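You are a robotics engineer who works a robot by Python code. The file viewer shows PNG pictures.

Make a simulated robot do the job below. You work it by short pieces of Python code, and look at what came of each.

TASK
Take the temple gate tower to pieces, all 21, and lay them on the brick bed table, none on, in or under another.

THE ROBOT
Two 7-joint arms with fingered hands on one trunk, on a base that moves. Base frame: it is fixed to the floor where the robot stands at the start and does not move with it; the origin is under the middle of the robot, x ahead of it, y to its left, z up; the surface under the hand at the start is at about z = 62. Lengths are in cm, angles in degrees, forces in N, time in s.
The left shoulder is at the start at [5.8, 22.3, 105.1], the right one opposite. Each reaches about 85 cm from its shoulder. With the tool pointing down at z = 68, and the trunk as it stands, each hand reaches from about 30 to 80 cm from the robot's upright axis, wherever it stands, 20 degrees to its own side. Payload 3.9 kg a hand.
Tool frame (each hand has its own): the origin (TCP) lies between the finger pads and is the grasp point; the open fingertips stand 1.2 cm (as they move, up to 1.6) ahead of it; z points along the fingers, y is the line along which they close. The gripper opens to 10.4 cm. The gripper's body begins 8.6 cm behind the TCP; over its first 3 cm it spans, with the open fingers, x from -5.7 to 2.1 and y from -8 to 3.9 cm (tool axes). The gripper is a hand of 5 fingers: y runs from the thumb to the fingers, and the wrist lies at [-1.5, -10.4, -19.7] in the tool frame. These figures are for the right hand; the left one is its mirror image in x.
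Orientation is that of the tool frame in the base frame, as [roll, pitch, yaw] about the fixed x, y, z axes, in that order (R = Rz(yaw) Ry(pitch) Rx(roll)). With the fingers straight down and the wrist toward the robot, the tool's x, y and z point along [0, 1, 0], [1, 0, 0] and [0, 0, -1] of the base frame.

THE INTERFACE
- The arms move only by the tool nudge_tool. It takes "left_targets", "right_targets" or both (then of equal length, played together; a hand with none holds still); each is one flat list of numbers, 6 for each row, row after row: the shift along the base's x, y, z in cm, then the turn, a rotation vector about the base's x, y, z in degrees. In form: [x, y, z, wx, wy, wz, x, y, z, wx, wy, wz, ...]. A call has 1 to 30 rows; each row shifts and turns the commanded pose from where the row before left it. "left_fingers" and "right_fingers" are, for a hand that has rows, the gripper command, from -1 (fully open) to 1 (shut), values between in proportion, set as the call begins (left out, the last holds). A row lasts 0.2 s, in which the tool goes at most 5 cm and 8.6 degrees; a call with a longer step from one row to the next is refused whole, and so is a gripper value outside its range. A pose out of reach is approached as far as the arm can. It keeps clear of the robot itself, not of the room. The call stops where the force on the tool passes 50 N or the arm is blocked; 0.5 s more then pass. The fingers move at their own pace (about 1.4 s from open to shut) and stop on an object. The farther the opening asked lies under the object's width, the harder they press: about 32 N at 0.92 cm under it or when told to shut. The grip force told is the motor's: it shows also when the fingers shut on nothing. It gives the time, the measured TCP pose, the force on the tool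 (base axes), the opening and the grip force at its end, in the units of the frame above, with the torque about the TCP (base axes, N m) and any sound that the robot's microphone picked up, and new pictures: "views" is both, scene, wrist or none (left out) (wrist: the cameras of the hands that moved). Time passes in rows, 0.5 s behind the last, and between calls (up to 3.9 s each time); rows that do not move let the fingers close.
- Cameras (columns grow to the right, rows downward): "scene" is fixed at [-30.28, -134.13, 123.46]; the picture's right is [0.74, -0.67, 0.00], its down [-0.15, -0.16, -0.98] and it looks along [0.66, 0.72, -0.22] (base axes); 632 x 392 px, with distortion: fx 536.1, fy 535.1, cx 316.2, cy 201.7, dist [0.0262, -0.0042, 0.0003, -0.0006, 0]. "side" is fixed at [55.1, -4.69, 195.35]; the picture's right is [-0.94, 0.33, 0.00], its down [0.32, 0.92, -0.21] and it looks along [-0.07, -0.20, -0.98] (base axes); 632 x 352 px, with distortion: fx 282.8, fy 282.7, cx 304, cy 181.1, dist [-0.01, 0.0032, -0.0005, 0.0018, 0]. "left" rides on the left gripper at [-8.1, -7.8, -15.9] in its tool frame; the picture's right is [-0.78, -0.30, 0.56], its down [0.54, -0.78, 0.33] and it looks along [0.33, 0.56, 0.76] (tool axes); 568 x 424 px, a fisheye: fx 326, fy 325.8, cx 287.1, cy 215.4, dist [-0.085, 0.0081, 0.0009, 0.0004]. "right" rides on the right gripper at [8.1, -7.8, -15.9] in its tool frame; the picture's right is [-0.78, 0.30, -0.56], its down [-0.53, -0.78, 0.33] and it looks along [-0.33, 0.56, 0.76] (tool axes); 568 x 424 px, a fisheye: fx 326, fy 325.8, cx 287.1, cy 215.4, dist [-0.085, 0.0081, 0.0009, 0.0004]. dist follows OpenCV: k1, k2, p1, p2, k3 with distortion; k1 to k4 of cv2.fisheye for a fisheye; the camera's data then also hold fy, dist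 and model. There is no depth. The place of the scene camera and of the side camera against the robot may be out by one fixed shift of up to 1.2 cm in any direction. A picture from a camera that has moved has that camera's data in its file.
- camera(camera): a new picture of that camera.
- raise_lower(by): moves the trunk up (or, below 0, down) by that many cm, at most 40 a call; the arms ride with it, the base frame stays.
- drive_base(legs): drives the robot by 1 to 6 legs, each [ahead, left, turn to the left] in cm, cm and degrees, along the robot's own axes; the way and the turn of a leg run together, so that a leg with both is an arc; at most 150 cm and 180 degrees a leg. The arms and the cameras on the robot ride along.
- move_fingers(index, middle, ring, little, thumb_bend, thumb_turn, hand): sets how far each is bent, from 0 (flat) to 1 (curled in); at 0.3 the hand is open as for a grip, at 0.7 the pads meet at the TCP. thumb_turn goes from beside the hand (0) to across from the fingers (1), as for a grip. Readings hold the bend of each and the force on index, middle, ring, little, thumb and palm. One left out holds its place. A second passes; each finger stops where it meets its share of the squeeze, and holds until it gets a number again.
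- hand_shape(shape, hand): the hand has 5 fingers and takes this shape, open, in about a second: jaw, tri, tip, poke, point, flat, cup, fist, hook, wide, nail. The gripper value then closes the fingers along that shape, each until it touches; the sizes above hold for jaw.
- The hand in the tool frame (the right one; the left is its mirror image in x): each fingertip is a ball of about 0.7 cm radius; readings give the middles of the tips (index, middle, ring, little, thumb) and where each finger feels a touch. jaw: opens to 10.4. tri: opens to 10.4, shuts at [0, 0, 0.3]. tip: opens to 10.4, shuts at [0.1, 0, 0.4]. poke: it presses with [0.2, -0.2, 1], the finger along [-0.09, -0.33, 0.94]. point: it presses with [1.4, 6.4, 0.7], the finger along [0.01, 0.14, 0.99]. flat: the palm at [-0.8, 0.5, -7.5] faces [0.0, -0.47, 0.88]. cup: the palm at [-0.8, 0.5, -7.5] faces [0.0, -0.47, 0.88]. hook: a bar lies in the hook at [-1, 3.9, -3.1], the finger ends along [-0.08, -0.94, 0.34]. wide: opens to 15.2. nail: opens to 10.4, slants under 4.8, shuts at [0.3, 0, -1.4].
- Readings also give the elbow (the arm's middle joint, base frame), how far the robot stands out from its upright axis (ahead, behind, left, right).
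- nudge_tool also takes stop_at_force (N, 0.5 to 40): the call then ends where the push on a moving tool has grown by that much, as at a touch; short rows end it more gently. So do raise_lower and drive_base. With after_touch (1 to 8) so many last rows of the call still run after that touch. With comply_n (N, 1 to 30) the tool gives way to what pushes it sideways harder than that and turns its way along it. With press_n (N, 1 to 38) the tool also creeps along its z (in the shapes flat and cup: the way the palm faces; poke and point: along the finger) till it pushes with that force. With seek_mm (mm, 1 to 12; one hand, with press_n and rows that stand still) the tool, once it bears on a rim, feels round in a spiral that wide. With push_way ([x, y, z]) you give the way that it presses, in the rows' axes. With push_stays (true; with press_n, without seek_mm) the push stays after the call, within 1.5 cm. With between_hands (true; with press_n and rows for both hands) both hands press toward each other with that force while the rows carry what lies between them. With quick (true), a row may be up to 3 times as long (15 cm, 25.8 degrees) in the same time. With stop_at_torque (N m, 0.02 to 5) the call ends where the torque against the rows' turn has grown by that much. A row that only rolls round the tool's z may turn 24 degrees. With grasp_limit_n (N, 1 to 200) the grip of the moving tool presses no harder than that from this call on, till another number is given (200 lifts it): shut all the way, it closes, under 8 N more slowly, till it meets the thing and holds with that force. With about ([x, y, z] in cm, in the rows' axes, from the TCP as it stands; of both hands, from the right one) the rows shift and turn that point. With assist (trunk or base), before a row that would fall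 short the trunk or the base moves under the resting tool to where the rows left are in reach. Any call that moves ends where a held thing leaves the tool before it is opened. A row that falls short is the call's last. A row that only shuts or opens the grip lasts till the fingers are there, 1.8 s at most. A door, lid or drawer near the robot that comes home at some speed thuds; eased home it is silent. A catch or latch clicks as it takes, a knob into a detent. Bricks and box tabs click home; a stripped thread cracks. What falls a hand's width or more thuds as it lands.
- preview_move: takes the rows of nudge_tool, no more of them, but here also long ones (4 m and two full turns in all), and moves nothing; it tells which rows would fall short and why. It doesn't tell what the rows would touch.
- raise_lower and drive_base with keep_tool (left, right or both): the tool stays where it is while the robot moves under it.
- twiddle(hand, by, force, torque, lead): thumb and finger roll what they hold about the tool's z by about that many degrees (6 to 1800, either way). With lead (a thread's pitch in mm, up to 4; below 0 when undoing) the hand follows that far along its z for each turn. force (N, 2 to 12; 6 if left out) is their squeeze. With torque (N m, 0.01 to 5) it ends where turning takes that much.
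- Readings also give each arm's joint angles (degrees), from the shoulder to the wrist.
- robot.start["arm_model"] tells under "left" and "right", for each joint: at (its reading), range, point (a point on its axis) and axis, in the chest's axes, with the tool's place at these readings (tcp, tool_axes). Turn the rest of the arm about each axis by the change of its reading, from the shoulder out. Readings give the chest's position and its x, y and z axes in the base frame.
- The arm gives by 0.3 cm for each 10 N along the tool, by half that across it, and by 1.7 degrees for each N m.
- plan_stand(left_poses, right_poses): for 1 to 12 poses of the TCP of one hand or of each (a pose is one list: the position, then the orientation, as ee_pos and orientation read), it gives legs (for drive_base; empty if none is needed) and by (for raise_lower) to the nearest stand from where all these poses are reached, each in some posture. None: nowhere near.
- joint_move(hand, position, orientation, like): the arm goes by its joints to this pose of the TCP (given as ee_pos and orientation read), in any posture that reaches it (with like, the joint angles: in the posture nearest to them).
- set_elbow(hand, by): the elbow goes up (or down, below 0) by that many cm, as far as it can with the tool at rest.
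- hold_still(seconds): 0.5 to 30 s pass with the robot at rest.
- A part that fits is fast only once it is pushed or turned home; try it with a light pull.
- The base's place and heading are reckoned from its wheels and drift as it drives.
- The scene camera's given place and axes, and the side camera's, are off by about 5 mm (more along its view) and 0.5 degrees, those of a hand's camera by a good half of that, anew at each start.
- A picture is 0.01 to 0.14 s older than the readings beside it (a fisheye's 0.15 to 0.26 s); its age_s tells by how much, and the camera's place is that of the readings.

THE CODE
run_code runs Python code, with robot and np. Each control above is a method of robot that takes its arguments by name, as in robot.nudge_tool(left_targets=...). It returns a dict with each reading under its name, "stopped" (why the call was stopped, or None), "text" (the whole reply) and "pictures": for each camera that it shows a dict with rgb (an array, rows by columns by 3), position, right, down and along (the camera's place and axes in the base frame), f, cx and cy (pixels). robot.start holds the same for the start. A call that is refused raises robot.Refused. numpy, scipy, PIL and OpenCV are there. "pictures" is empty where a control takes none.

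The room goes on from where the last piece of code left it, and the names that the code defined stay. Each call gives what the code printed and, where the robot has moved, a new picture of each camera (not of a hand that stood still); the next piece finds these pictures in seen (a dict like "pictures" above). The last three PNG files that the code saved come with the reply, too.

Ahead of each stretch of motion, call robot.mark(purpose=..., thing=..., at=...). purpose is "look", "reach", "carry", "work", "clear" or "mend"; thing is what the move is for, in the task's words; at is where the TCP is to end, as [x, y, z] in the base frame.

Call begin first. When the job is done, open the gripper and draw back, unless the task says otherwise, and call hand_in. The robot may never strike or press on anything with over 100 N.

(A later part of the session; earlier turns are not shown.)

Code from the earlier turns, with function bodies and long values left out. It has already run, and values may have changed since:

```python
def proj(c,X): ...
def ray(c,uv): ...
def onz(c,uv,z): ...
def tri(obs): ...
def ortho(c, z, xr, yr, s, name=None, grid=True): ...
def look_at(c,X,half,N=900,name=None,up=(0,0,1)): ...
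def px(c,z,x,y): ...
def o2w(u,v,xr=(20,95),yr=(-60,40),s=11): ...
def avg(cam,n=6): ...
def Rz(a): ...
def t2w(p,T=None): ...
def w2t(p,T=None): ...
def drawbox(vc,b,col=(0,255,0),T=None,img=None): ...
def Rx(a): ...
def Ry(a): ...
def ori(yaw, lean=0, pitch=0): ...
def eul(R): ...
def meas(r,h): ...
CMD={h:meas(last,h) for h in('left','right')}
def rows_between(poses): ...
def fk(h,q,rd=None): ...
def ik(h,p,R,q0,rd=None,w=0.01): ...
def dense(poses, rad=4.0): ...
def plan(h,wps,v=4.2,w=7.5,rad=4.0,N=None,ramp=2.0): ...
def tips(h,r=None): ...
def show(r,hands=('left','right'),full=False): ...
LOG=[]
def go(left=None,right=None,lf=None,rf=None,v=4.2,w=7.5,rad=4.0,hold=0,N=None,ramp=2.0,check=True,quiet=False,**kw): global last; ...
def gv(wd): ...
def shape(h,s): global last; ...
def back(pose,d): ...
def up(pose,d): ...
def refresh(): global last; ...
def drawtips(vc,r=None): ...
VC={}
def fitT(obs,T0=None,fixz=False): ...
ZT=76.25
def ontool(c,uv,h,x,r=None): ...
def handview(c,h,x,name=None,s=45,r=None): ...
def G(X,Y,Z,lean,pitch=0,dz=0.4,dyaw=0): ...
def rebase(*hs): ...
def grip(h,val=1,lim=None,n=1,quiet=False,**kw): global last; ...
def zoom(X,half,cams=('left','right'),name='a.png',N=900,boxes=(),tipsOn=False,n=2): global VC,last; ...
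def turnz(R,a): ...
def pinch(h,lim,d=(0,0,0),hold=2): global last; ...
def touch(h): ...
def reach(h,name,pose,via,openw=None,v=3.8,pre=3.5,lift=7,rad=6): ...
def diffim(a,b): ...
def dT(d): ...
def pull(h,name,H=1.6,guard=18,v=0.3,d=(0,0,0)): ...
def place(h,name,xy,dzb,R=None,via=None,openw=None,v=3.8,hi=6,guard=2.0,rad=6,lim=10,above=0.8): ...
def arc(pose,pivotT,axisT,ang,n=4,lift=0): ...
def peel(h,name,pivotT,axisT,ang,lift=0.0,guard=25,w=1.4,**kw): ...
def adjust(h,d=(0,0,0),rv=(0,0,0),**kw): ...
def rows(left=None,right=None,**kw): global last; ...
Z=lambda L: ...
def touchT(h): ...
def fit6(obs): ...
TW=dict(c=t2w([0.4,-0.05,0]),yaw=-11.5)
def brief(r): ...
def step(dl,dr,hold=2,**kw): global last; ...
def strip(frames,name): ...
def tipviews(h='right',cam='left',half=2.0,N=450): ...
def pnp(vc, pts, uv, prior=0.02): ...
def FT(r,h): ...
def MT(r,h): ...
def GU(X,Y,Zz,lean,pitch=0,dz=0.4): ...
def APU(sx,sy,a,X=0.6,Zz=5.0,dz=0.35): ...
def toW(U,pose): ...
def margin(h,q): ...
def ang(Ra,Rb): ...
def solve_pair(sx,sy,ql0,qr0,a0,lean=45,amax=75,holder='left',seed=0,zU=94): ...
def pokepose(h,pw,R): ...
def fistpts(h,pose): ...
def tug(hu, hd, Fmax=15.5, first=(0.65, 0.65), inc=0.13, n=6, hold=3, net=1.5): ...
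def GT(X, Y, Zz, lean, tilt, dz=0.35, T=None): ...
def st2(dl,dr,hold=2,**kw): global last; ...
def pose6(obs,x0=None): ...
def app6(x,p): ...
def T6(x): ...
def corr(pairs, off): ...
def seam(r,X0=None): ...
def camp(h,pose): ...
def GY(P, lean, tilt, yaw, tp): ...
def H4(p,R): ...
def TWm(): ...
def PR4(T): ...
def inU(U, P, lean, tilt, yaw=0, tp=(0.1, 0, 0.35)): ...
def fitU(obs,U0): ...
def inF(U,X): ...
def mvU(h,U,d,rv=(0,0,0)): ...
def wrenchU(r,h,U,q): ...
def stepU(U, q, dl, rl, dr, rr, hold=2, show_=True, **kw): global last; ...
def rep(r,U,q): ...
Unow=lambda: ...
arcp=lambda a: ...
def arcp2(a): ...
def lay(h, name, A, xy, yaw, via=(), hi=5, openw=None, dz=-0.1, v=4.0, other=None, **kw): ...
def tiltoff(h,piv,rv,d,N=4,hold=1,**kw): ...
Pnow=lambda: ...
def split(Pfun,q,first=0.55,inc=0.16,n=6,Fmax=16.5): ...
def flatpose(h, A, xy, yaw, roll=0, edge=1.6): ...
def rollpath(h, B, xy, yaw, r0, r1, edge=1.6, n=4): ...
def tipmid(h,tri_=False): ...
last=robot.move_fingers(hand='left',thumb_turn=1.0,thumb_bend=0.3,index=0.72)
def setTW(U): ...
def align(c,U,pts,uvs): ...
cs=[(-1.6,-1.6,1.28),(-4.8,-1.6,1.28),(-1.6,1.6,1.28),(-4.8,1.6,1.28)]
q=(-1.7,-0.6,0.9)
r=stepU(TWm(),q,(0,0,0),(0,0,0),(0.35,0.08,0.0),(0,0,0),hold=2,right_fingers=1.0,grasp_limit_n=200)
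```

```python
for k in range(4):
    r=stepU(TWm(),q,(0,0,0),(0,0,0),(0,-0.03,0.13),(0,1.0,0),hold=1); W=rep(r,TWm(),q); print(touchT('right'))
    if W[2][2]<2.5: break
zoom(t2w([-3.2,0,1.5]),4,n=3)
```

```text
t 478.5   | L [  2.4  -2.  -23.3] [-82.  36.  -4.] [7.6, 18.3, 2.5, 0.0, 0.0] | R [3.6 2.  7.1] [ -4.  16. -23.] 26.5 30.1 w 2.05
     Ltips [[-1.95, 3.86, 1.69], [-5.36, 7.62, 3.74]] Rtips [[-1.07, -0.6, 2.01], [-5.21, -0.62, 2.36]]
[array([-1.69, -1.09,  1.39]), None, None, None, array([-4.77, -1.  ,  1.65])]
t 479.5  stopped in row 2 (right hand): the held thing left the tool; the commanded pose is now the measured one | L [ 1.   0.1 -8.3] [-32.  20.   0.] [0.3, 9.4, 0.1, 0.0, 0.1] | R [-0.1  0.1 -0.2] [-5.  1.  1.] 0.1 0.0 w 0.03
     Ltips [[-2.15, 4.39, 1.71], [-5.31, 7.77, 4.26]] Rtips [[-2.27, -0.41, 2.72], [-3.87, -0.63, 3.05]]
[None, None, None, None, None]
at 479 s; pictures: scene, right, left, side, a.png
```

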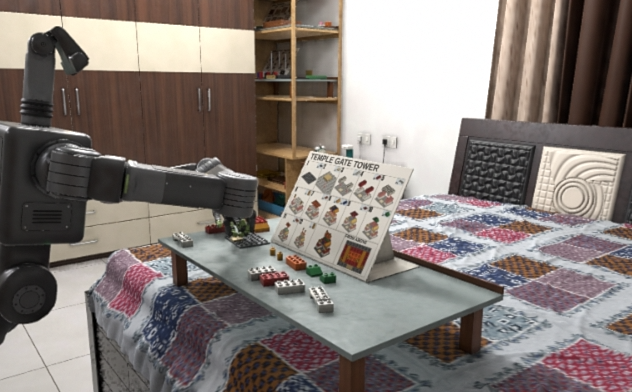

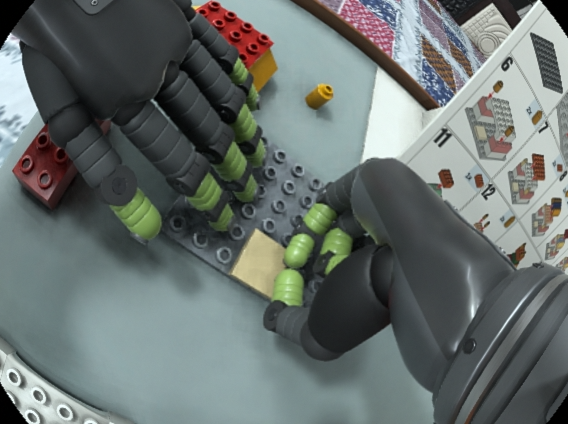

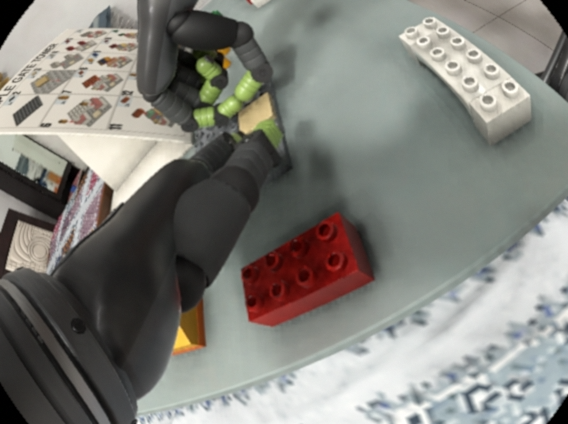

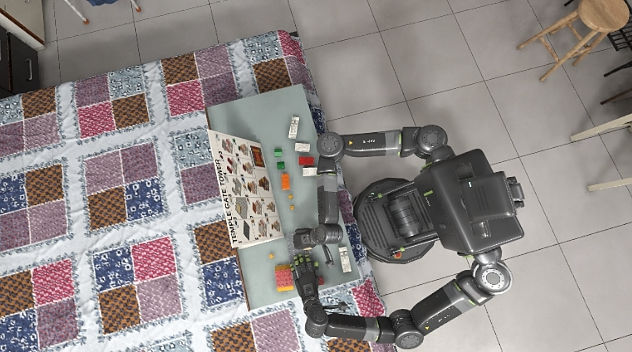

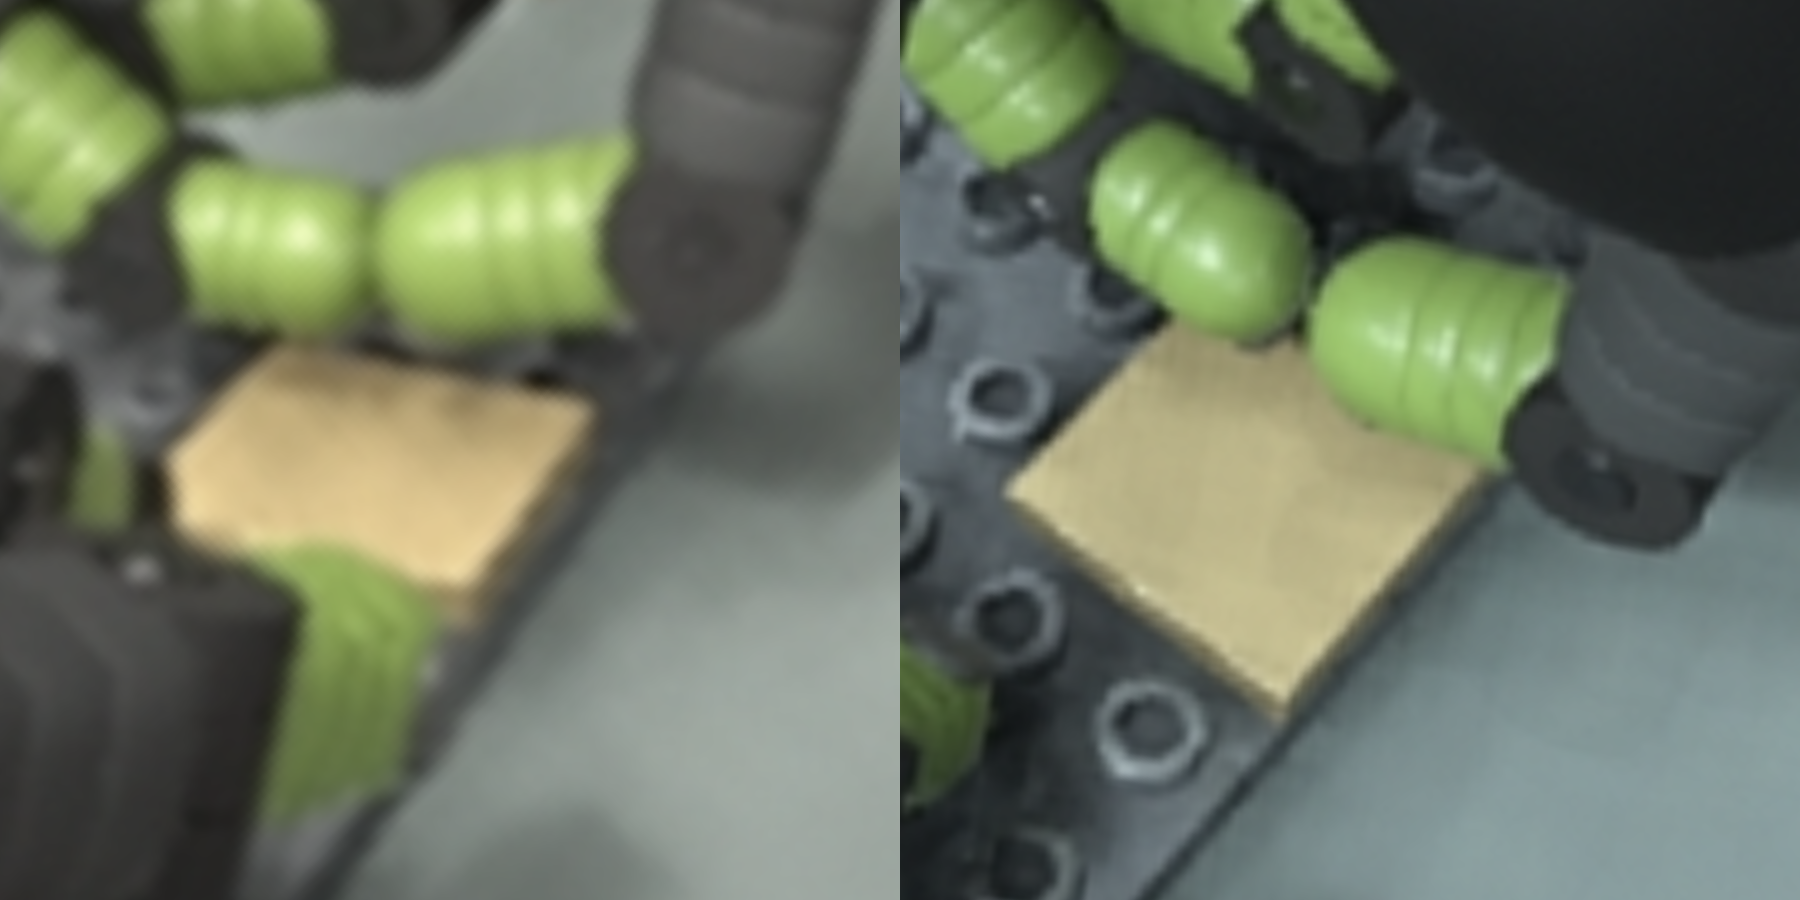

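```python
zoom(t2w([-3.2,0,1.0]),3.5,n=6)
c=avg('scene',8); look_at(c,t2w([-3.2,0,1.0]),5,900,name='o.png')
print([ (r['t'],r.get('heard')) for r in LOG[-3:]])
```

```text
[(477.5, 'pop'), (478.5, None), (479.5, None)]
at 479 s; pictures: a.png, o.png
```

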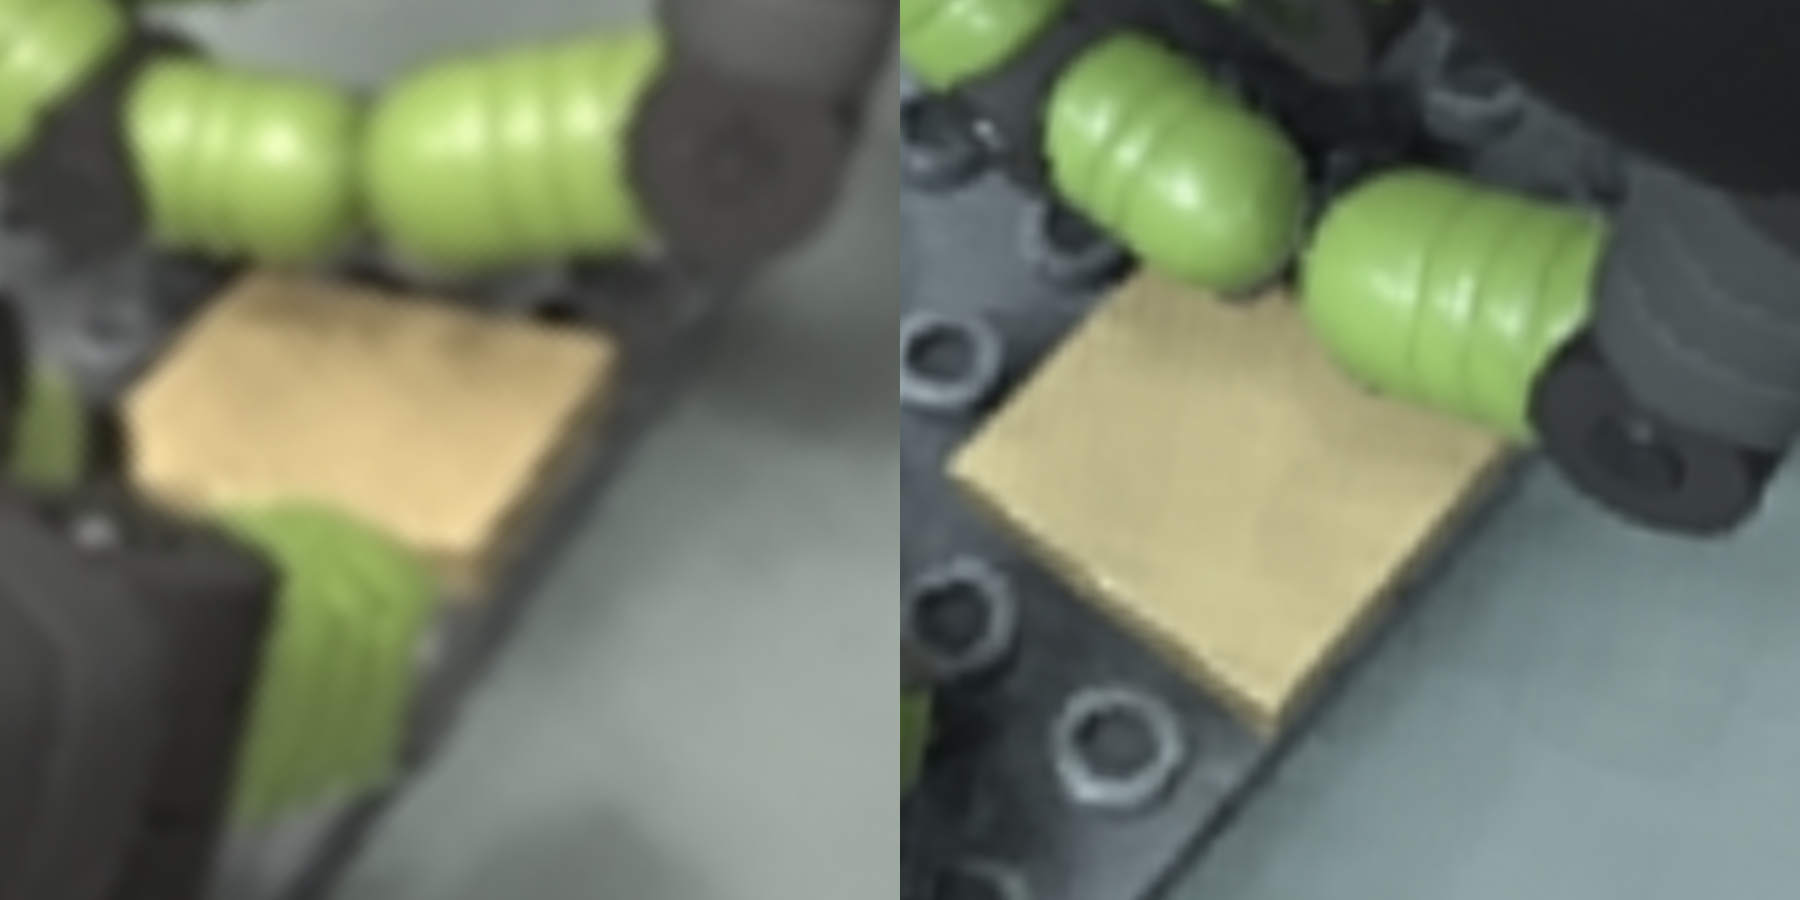

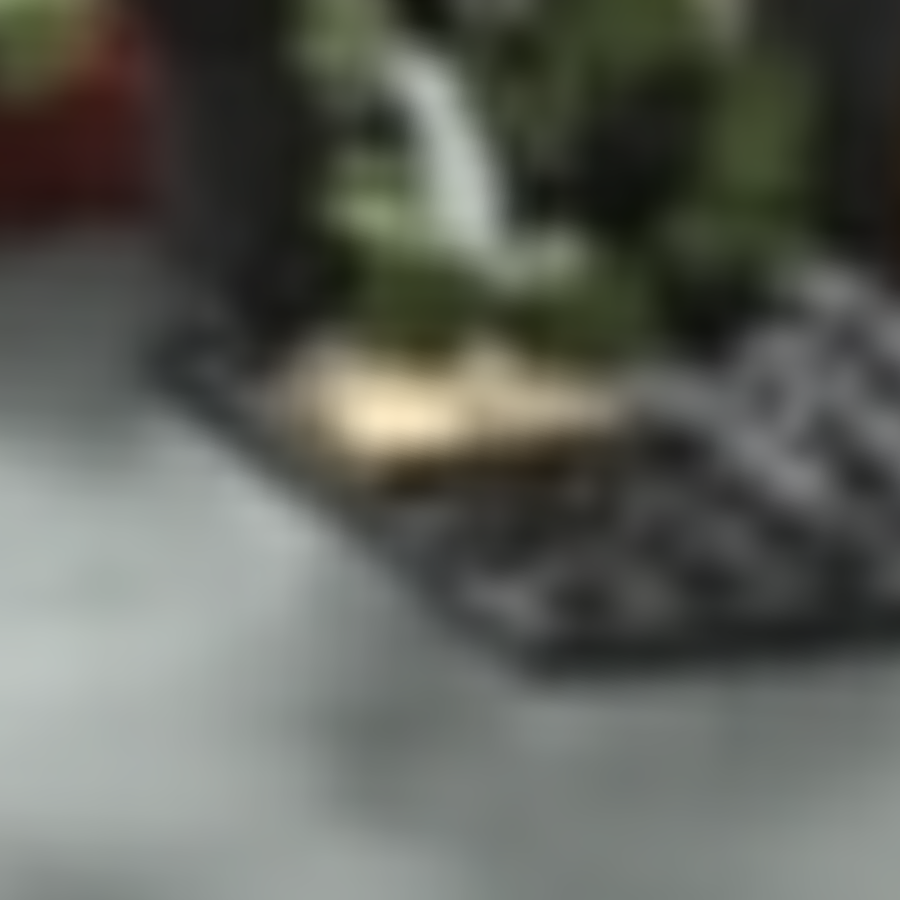

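```python
L,Rr_=VC['left'],VC['right']
obs=[(L,(-1.6,-1.6,1.28),(252,272)),(L,(-4.8,-1.6,1.28),(621,340)),(L,(-1.6,1.6,1.28),(120,408)),(L,(-4.8,1.6,1.28),(465,556)),(Rr_,(-1.6,1.6,1.28),(46,467)),(Rr_,(-4.8,1.6,1.28),(375,712)),(Rr_,(-4.8,2.4,1.07),(0,0))]
U=fitU(obs[:6],TWm()); print(w2t((U@np.array([-3.2,0,1.28,1]))[:3]))
for p_,uv in (((-1.6,1.6,1.28),(46,467)),((-4.8,1.6,1.28),(375,712)),((-4.0,2.4,1.07),(217,742)),((-2.4,2.4,1.07),(52,610)),((-.8,.8,1.07),(40,352))):
    d=ray(Rr_,np.array(uv)); t=(ZT+p_[2]+0.1-Rr_['position'][2])/d[2]; print(p_,w2t(Rr_['position']+t*d).round(2))
```

```text
d [ 0.55  0.61  0.82  2.21 -5.29 -1.84] rms 17.6
[-2.76  0.67  1.8 ]
(-1.6, 1.6, 1.28) [-0.94  2.09  1.38]
(-4.8, 1.6, 1.28) [-4.15  2.21  1.38]
(-4.0, 2.4, 1.07) [-3.31  3.01  1.17]
(-2.4, 2.4, 1.07) [-1.66  2.92  1.17]
(-0.8, 0.8, 1.07) [-0.14  1.27  1.17]
at 479 s; pictures: none, as the robot has not moved
```

```python
yw=-2.3; o=np.array([-0.94,2.09,0])-Rz(yw)@np.array([-1.6,1.6,0]); TW['c']=t2w(o); TW['yaw']+=yw; print(TW)
robot.mark(purpose='mend',thing='tan tile',at=t2w([-3.2,-0.9,0.5]).tolist())
Pt=GY((-3.35,-0.9,1.78),0,3.0,0,(0.1,0,-1.4))
r=go(right=[up(Pt,0.9)],left=[up(CMD['left'],-1.4)],rf=gv(3.9),N=4,hold=2,quiet=True,grasp_limit_n=12)
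print(w2t(tips('right'))[[0,4]].round(2),FT(r,'right'),FT(r,'left'),r['right_grip_width'])
zoom(t2w([-3.2,0,1.5]),4,n=3)
```

```text
{'c': array([59.08, -4.46, 76.25]), 'yaw': -11.689180928178338}
[[-0.62 -1.01  3.01]
 [-6.05 -0.92  2.77]] [-0.09 -0.13  0.01] [-0.19  5.23 13.54] 3.84
at 482 s; pictures: scene, right, left, side, a.png
```

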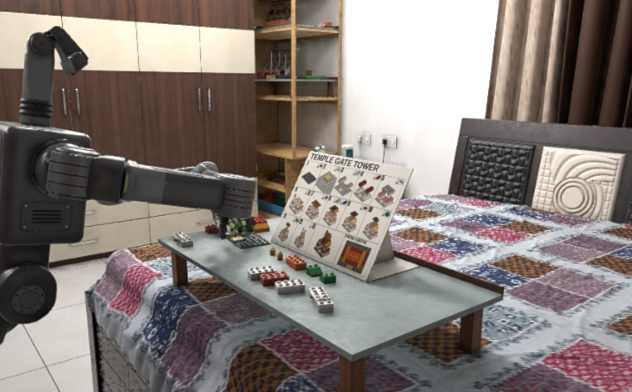

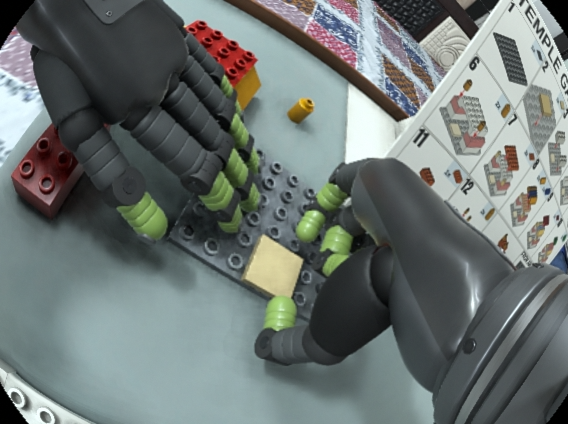

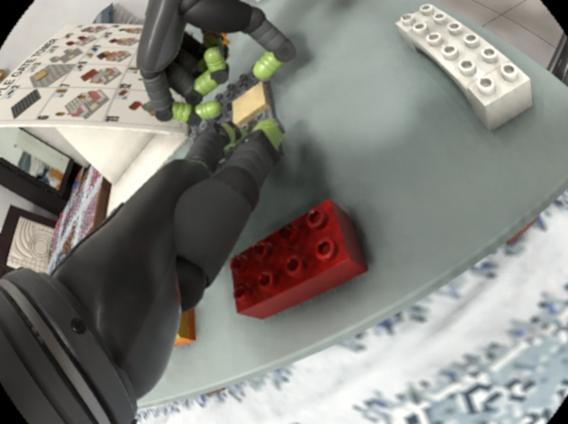

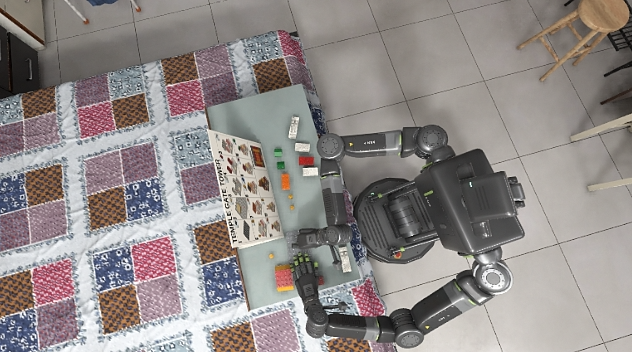

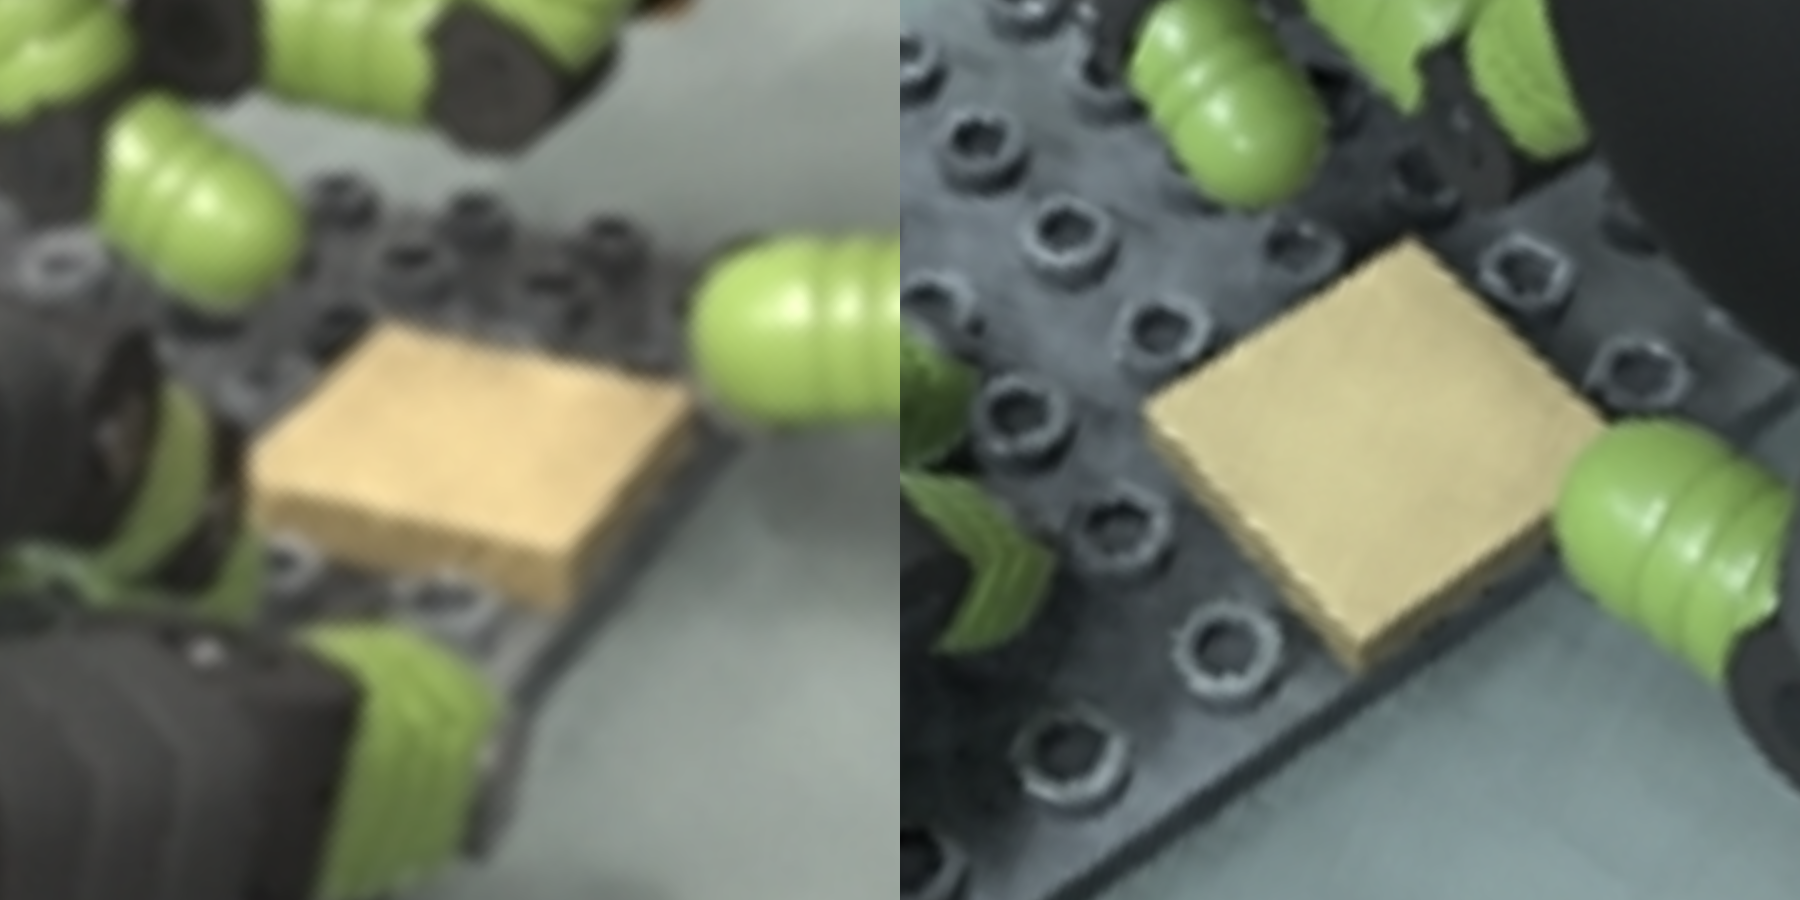

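```python
print(w2t(tips('left')).round(2),last['left_finger forces'],last['left_bend'],last['left_ee_pos'],CMD['left'][0],last['left_orientation'],MT(last,'left'))
L,Rr_=VC['left'],VC['right']
dL=align(L,TWm(),cs,[(385,320),(700,397),(243,463),(560,550)]); dR=align(Rr_,TWm(),cs,[(512,235),(716,433),(243,407),(458,645)]); print(dL,dR)
for a,b in(((230,240),(355,140)),((785,328),(745,513))):
    X,e=tri([(L,np.array(a)-dL),(Rr_,np.array(b)-dR)]); print(w2t(X).round(2),e)
print(w2t(tips('right'))[[0,4]].round(2))
```

```text
[[-2.45  3.43  1.79]
 [-0.08  2.74  1.16]
 [ 2.    3.88  1.83]
 [ 3.91  6.52  2.65]
 [-5.99  7.28  3.21]] [1.1, 13.0, 2.6, 0.1, 0.0, 0.0] [0.0, 0.0, 0.0, 0.0, 0.7, 0.0] [59.27, 8.71, 74.4] [59.09  8.58 74.09] [174.7, -1.5, -3.7] [-152.12  -39.64   13.  ]
[ 22.48 -43.57] [ 32.75 -41.02]
[-0.53 -0.61  2.38] [array([3.4, 2.3]), array([-2.7, -3.1])]
[-5.91 -0.51  2.54] [array([1.5, 0.7]), array([-1.2, -1.3])]
[[-0.62 -1.01  3.01]
 [-6.05 -0.92  2.77]]
at 482 s; pictures: none, as the robot has not moved
```

```python
r=stepU(TWm(),(-0.6,-0.6,2.4),(0,0,-0.5),(0,0,0),(0,-0.38,-0.8),(0,-1.0,0),hold=2); W=rep(r,TWm(),q); print(touchT('right'))
for k in range(3):
    if r['right_finger forces'][0]>0.2 or W[2][2]<-0.7: break
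    r=stepU(TWm(),q,(0,0,0),(0,0,0),(0,0,-0.13),(0,0,0),hold=2); W=rep(r,TWm(),q); print(touchT('right'))
zoom(t2w([-3.2,0,1.5]),4,n=3)
```

```text
t 483.2   | L [  0.5  -5.1 -18.1] [-61.  29.  -4.] [5.0, 11.4, 4.4, 0.3, 0.0] | R [ 0.  -0.   0.2] [-1. -1. -1.] 0.0 0.0 w 3.84
     Ltips [[-2.48, 3.35, 1.79], [-5.98, 7.37, 3.2]] Rtips [[-0.76, -1.33, 2.31], [-6.18, -1.24, 1.98]]
[None, None, None, None, None]
t 484.3   | L [  0.6  -4.5 -19.4] [-65.  20.  -6.] [7.9, 9.3, 4.8, 0.1, 0.0] | R [-0.2 -0.1 -0.1] [ 1. -4.  0.] 0.1 0.1 w 3.84
     Ltips [[-2.46, 3.4, 1.71], [-6.0, 7.32, 3.3]] Rtips [[-0.83, -1.45, 2.12], [-6.25, -1.36, 1.79]]
[None, None, None, None, None]
t 485.5   | L [  0.3  -4.1 -20. ] [-96.  32. -10.] [3.0, 12.6, 5.4, 0.2, 0.0] | R [-0.   0.6 -2.3] [1. 3. 1.] 3.1 0.0 w 3.9
     Ltips [[-2.5, 3.41, 1.82], [-6.01, 7.35, 3.22]] Rtips [[-0.8, -1.35, 2.05], [-6.22, -1.26, 1.71]]
[array([-1.15, -0.92,  1.28]), None, None, None, None]
at 485 s; pictures: scene, right, left, side, a.png
```

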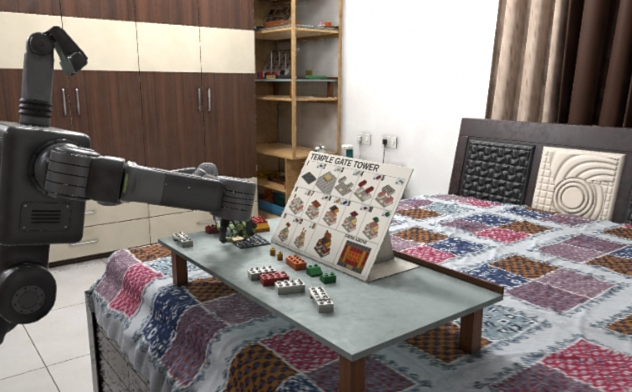

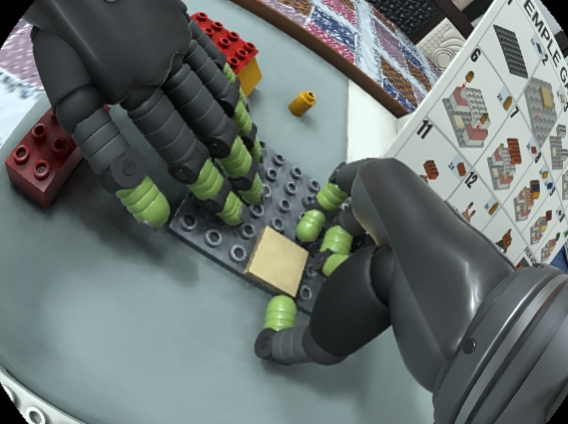

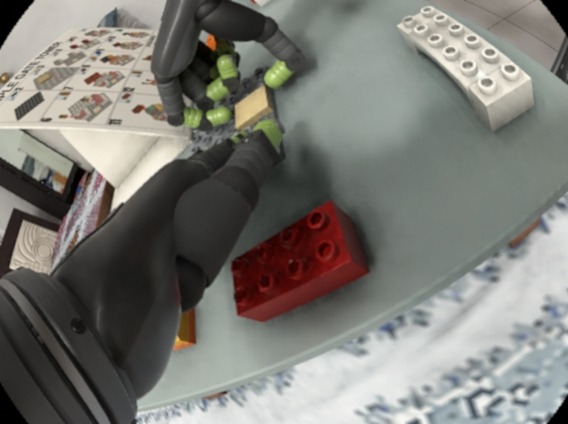

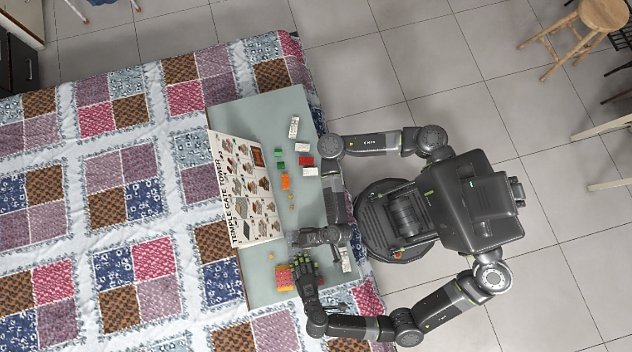

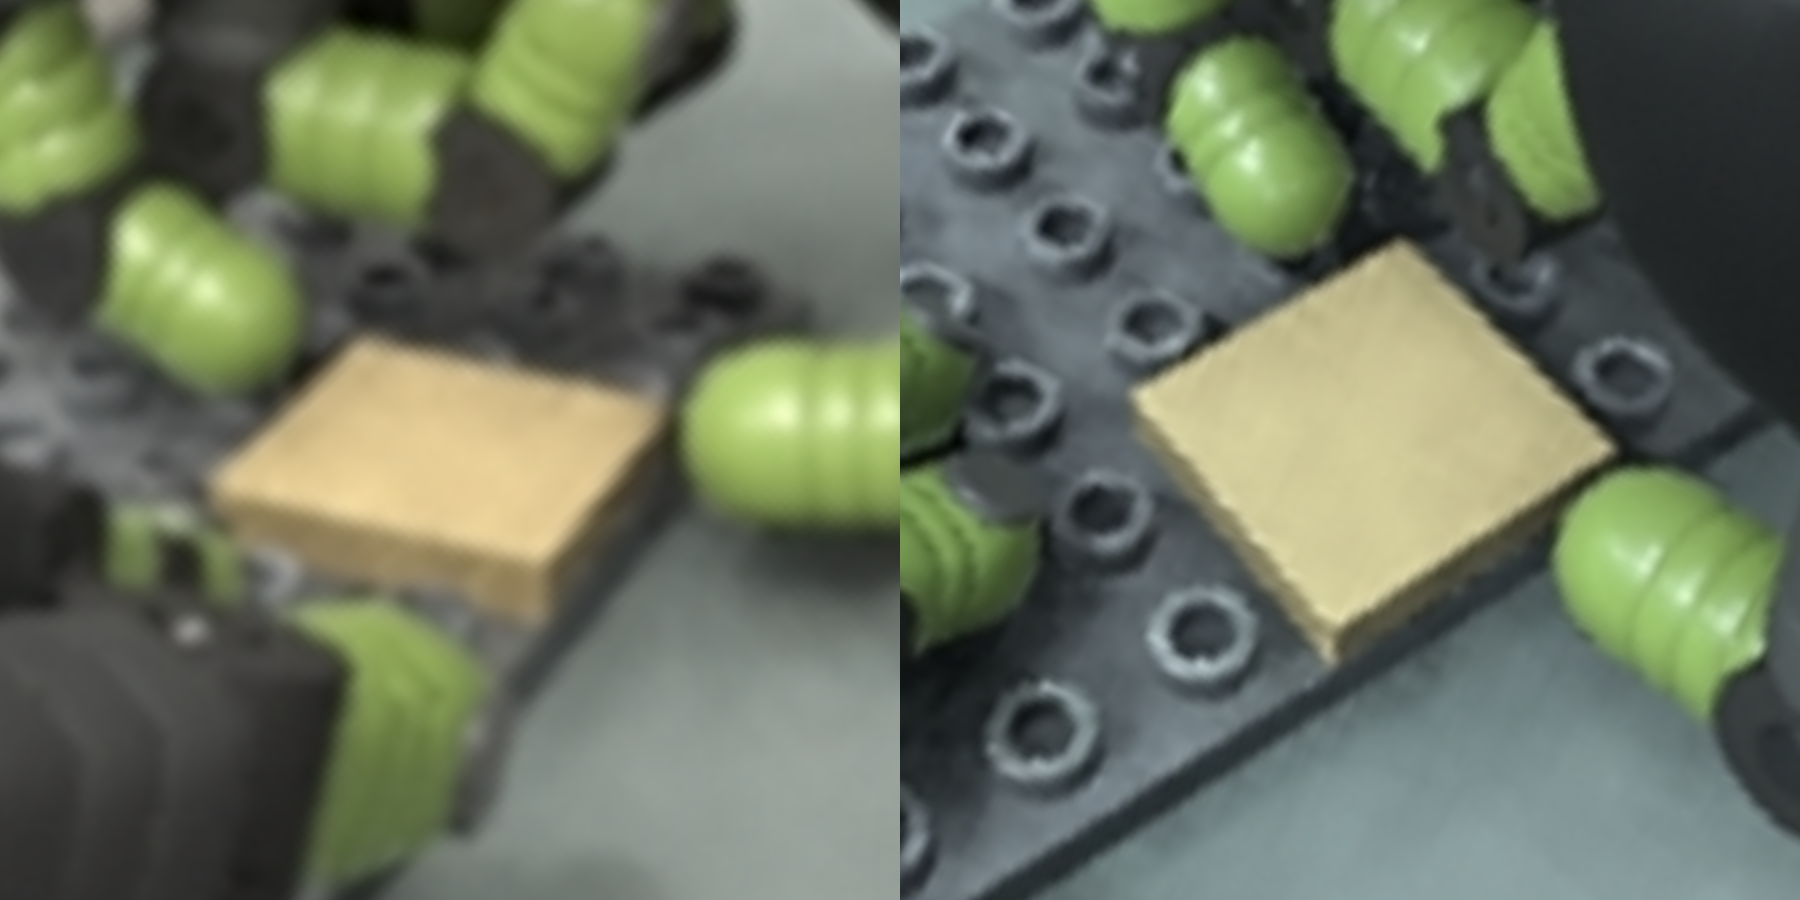

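```python
robot.mark(purpose='work',thing='tan tile',at=(CMD['right'][0]+[0,0,1]).tolist())
r=grip('right',1,lim=22,n=1,quiet=True)
print(r['right_grip_width'],r['right_gripper_force'],r['right_finger forces'],r['right_fingertips'][0],r['right_fingertips'][4],touchT('right'),FT(r,'right'),MT(r,'right'),w2t(tips('right'))[[0,4]],r.get('heard'))
zoom(t2w([-3.2,0,1.5]),4,n=3)
```

```text
2.82 6.1 [4.6, 0.0, 0.0, 0.1, 2.9, 0.1] [0.31, 1.98, -1.39] [0.23, -2.22, -1.56] [array([-1.98, -1.3 ,  1.53]), None, None, None, array([-5.  , -1.57,  1.23])] [ 0.59 -0.27  1.79] [2.94 0.61 1.  ] [[-1.55 -1.12  1.95]
 [-5.75 -1.2   1.82]] None
at 487 s; pictures: scene, right, side, a.png
```

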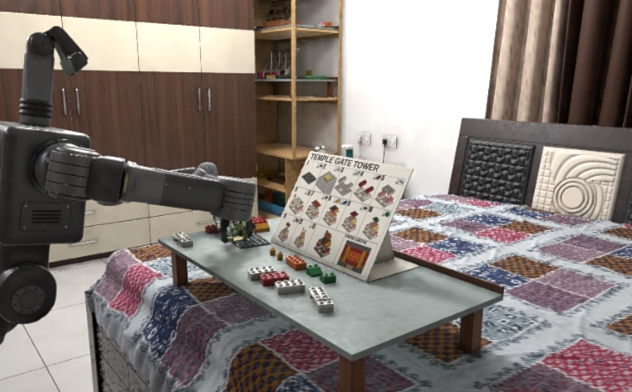

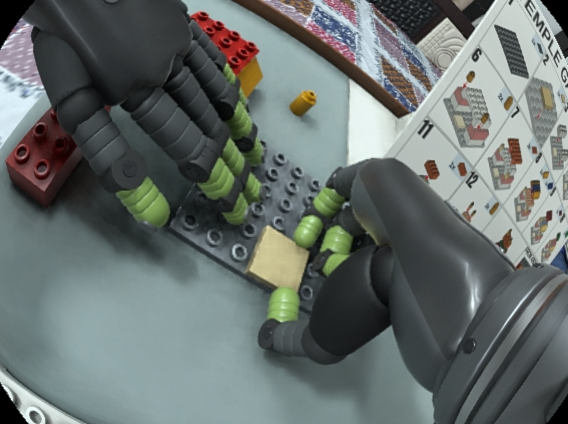

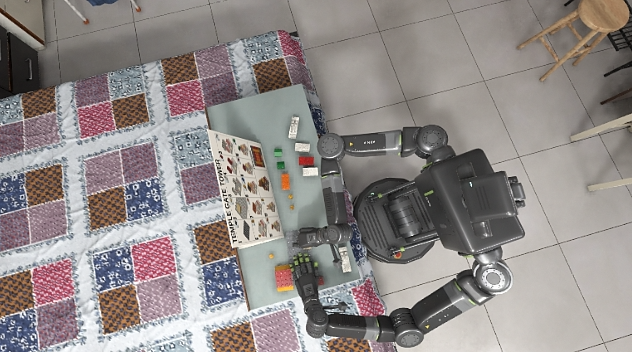

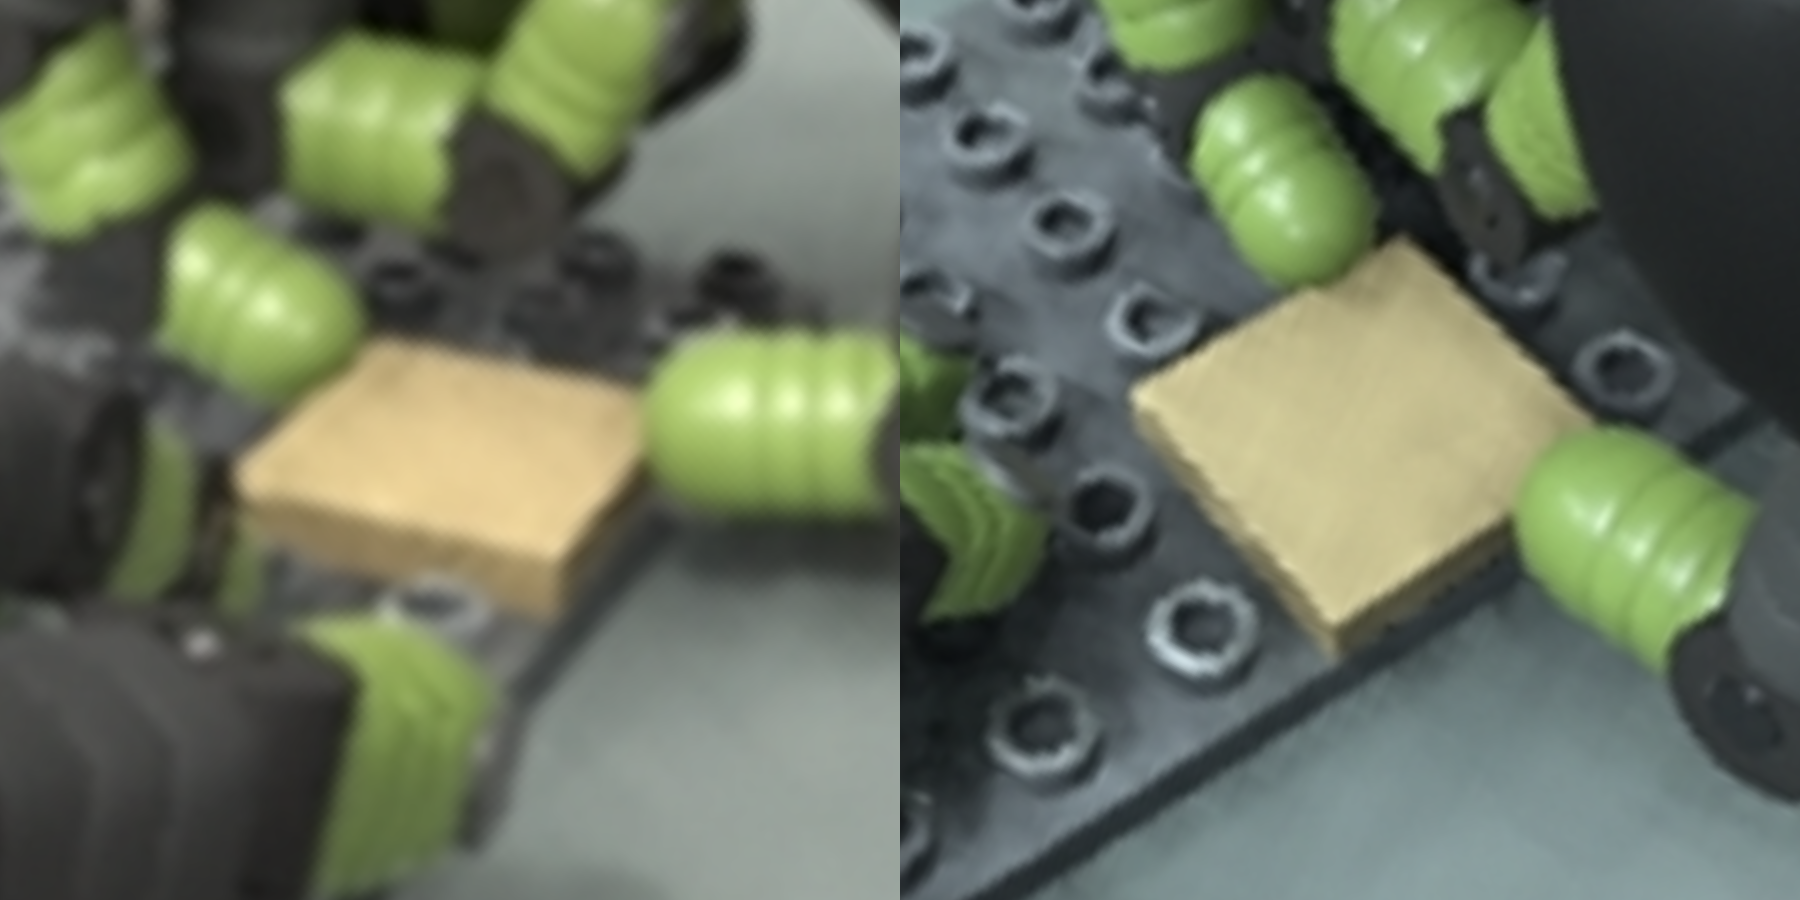

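```python
q=(-3.4,1.3,0.7)
r=stepU(TWm(),q,(0,0,0),(0,0,0),(0,0,0.1),(0,0,0),hold=2); W=rep(r,TWm(),q); print(touchT('right'))
r=stepU(TWm(),q,(0,0,0),(0,0,0),(0,0.05,0.22),(-2,0,0),hold=1); W=rep(r,TWm(),q); print(touchT('right'))
zoom(t2w([-3.2,0,1.5]),4,n=3)
```

```text
t 487.8   | L [  0.8  -4.1 -19.3] [-29.  50. -11.] [11.6, 3.1, 6.2, 0.0, 0.1] | R [-0.5  1.3 -0.3] [ 0. -1.  1.] 11.8 10.9 w 2.66
     Ltips [[-2.44, 3.14, 1.69], [-6.01, 7.11, 3.31]] Rtips [[-1.52, -1.12, 2.01], [-5.74, -1.24, 1.82]]
[array([-1.76, -1.53,  1.56]), None, None, None, array([-5.05, -1.52,  1.18])]
t 488.7   | L [  2.5  -5.9 -17.4] [-27.  63. -29.] [3.9, 12.2, 6.9, 0.0, 0.1] | R [-2.2  2.8  3. ] [-7. -7. -7.] 18.1 15.6 w 2.57
     Ltips [[-2.61, 3.37, 1.65], [-6.08, 7.26, 3.07]] Rtips [[-1.41, -1.05, 1.87], [-5.64, -1.08, 1.81]]
[array([-1.97, -1.35,  1.5 ]), None, None, None, array([-5.16, -1.4 ,  1.06])]
at 489 s; pictures: scene, left, side, a.png
```

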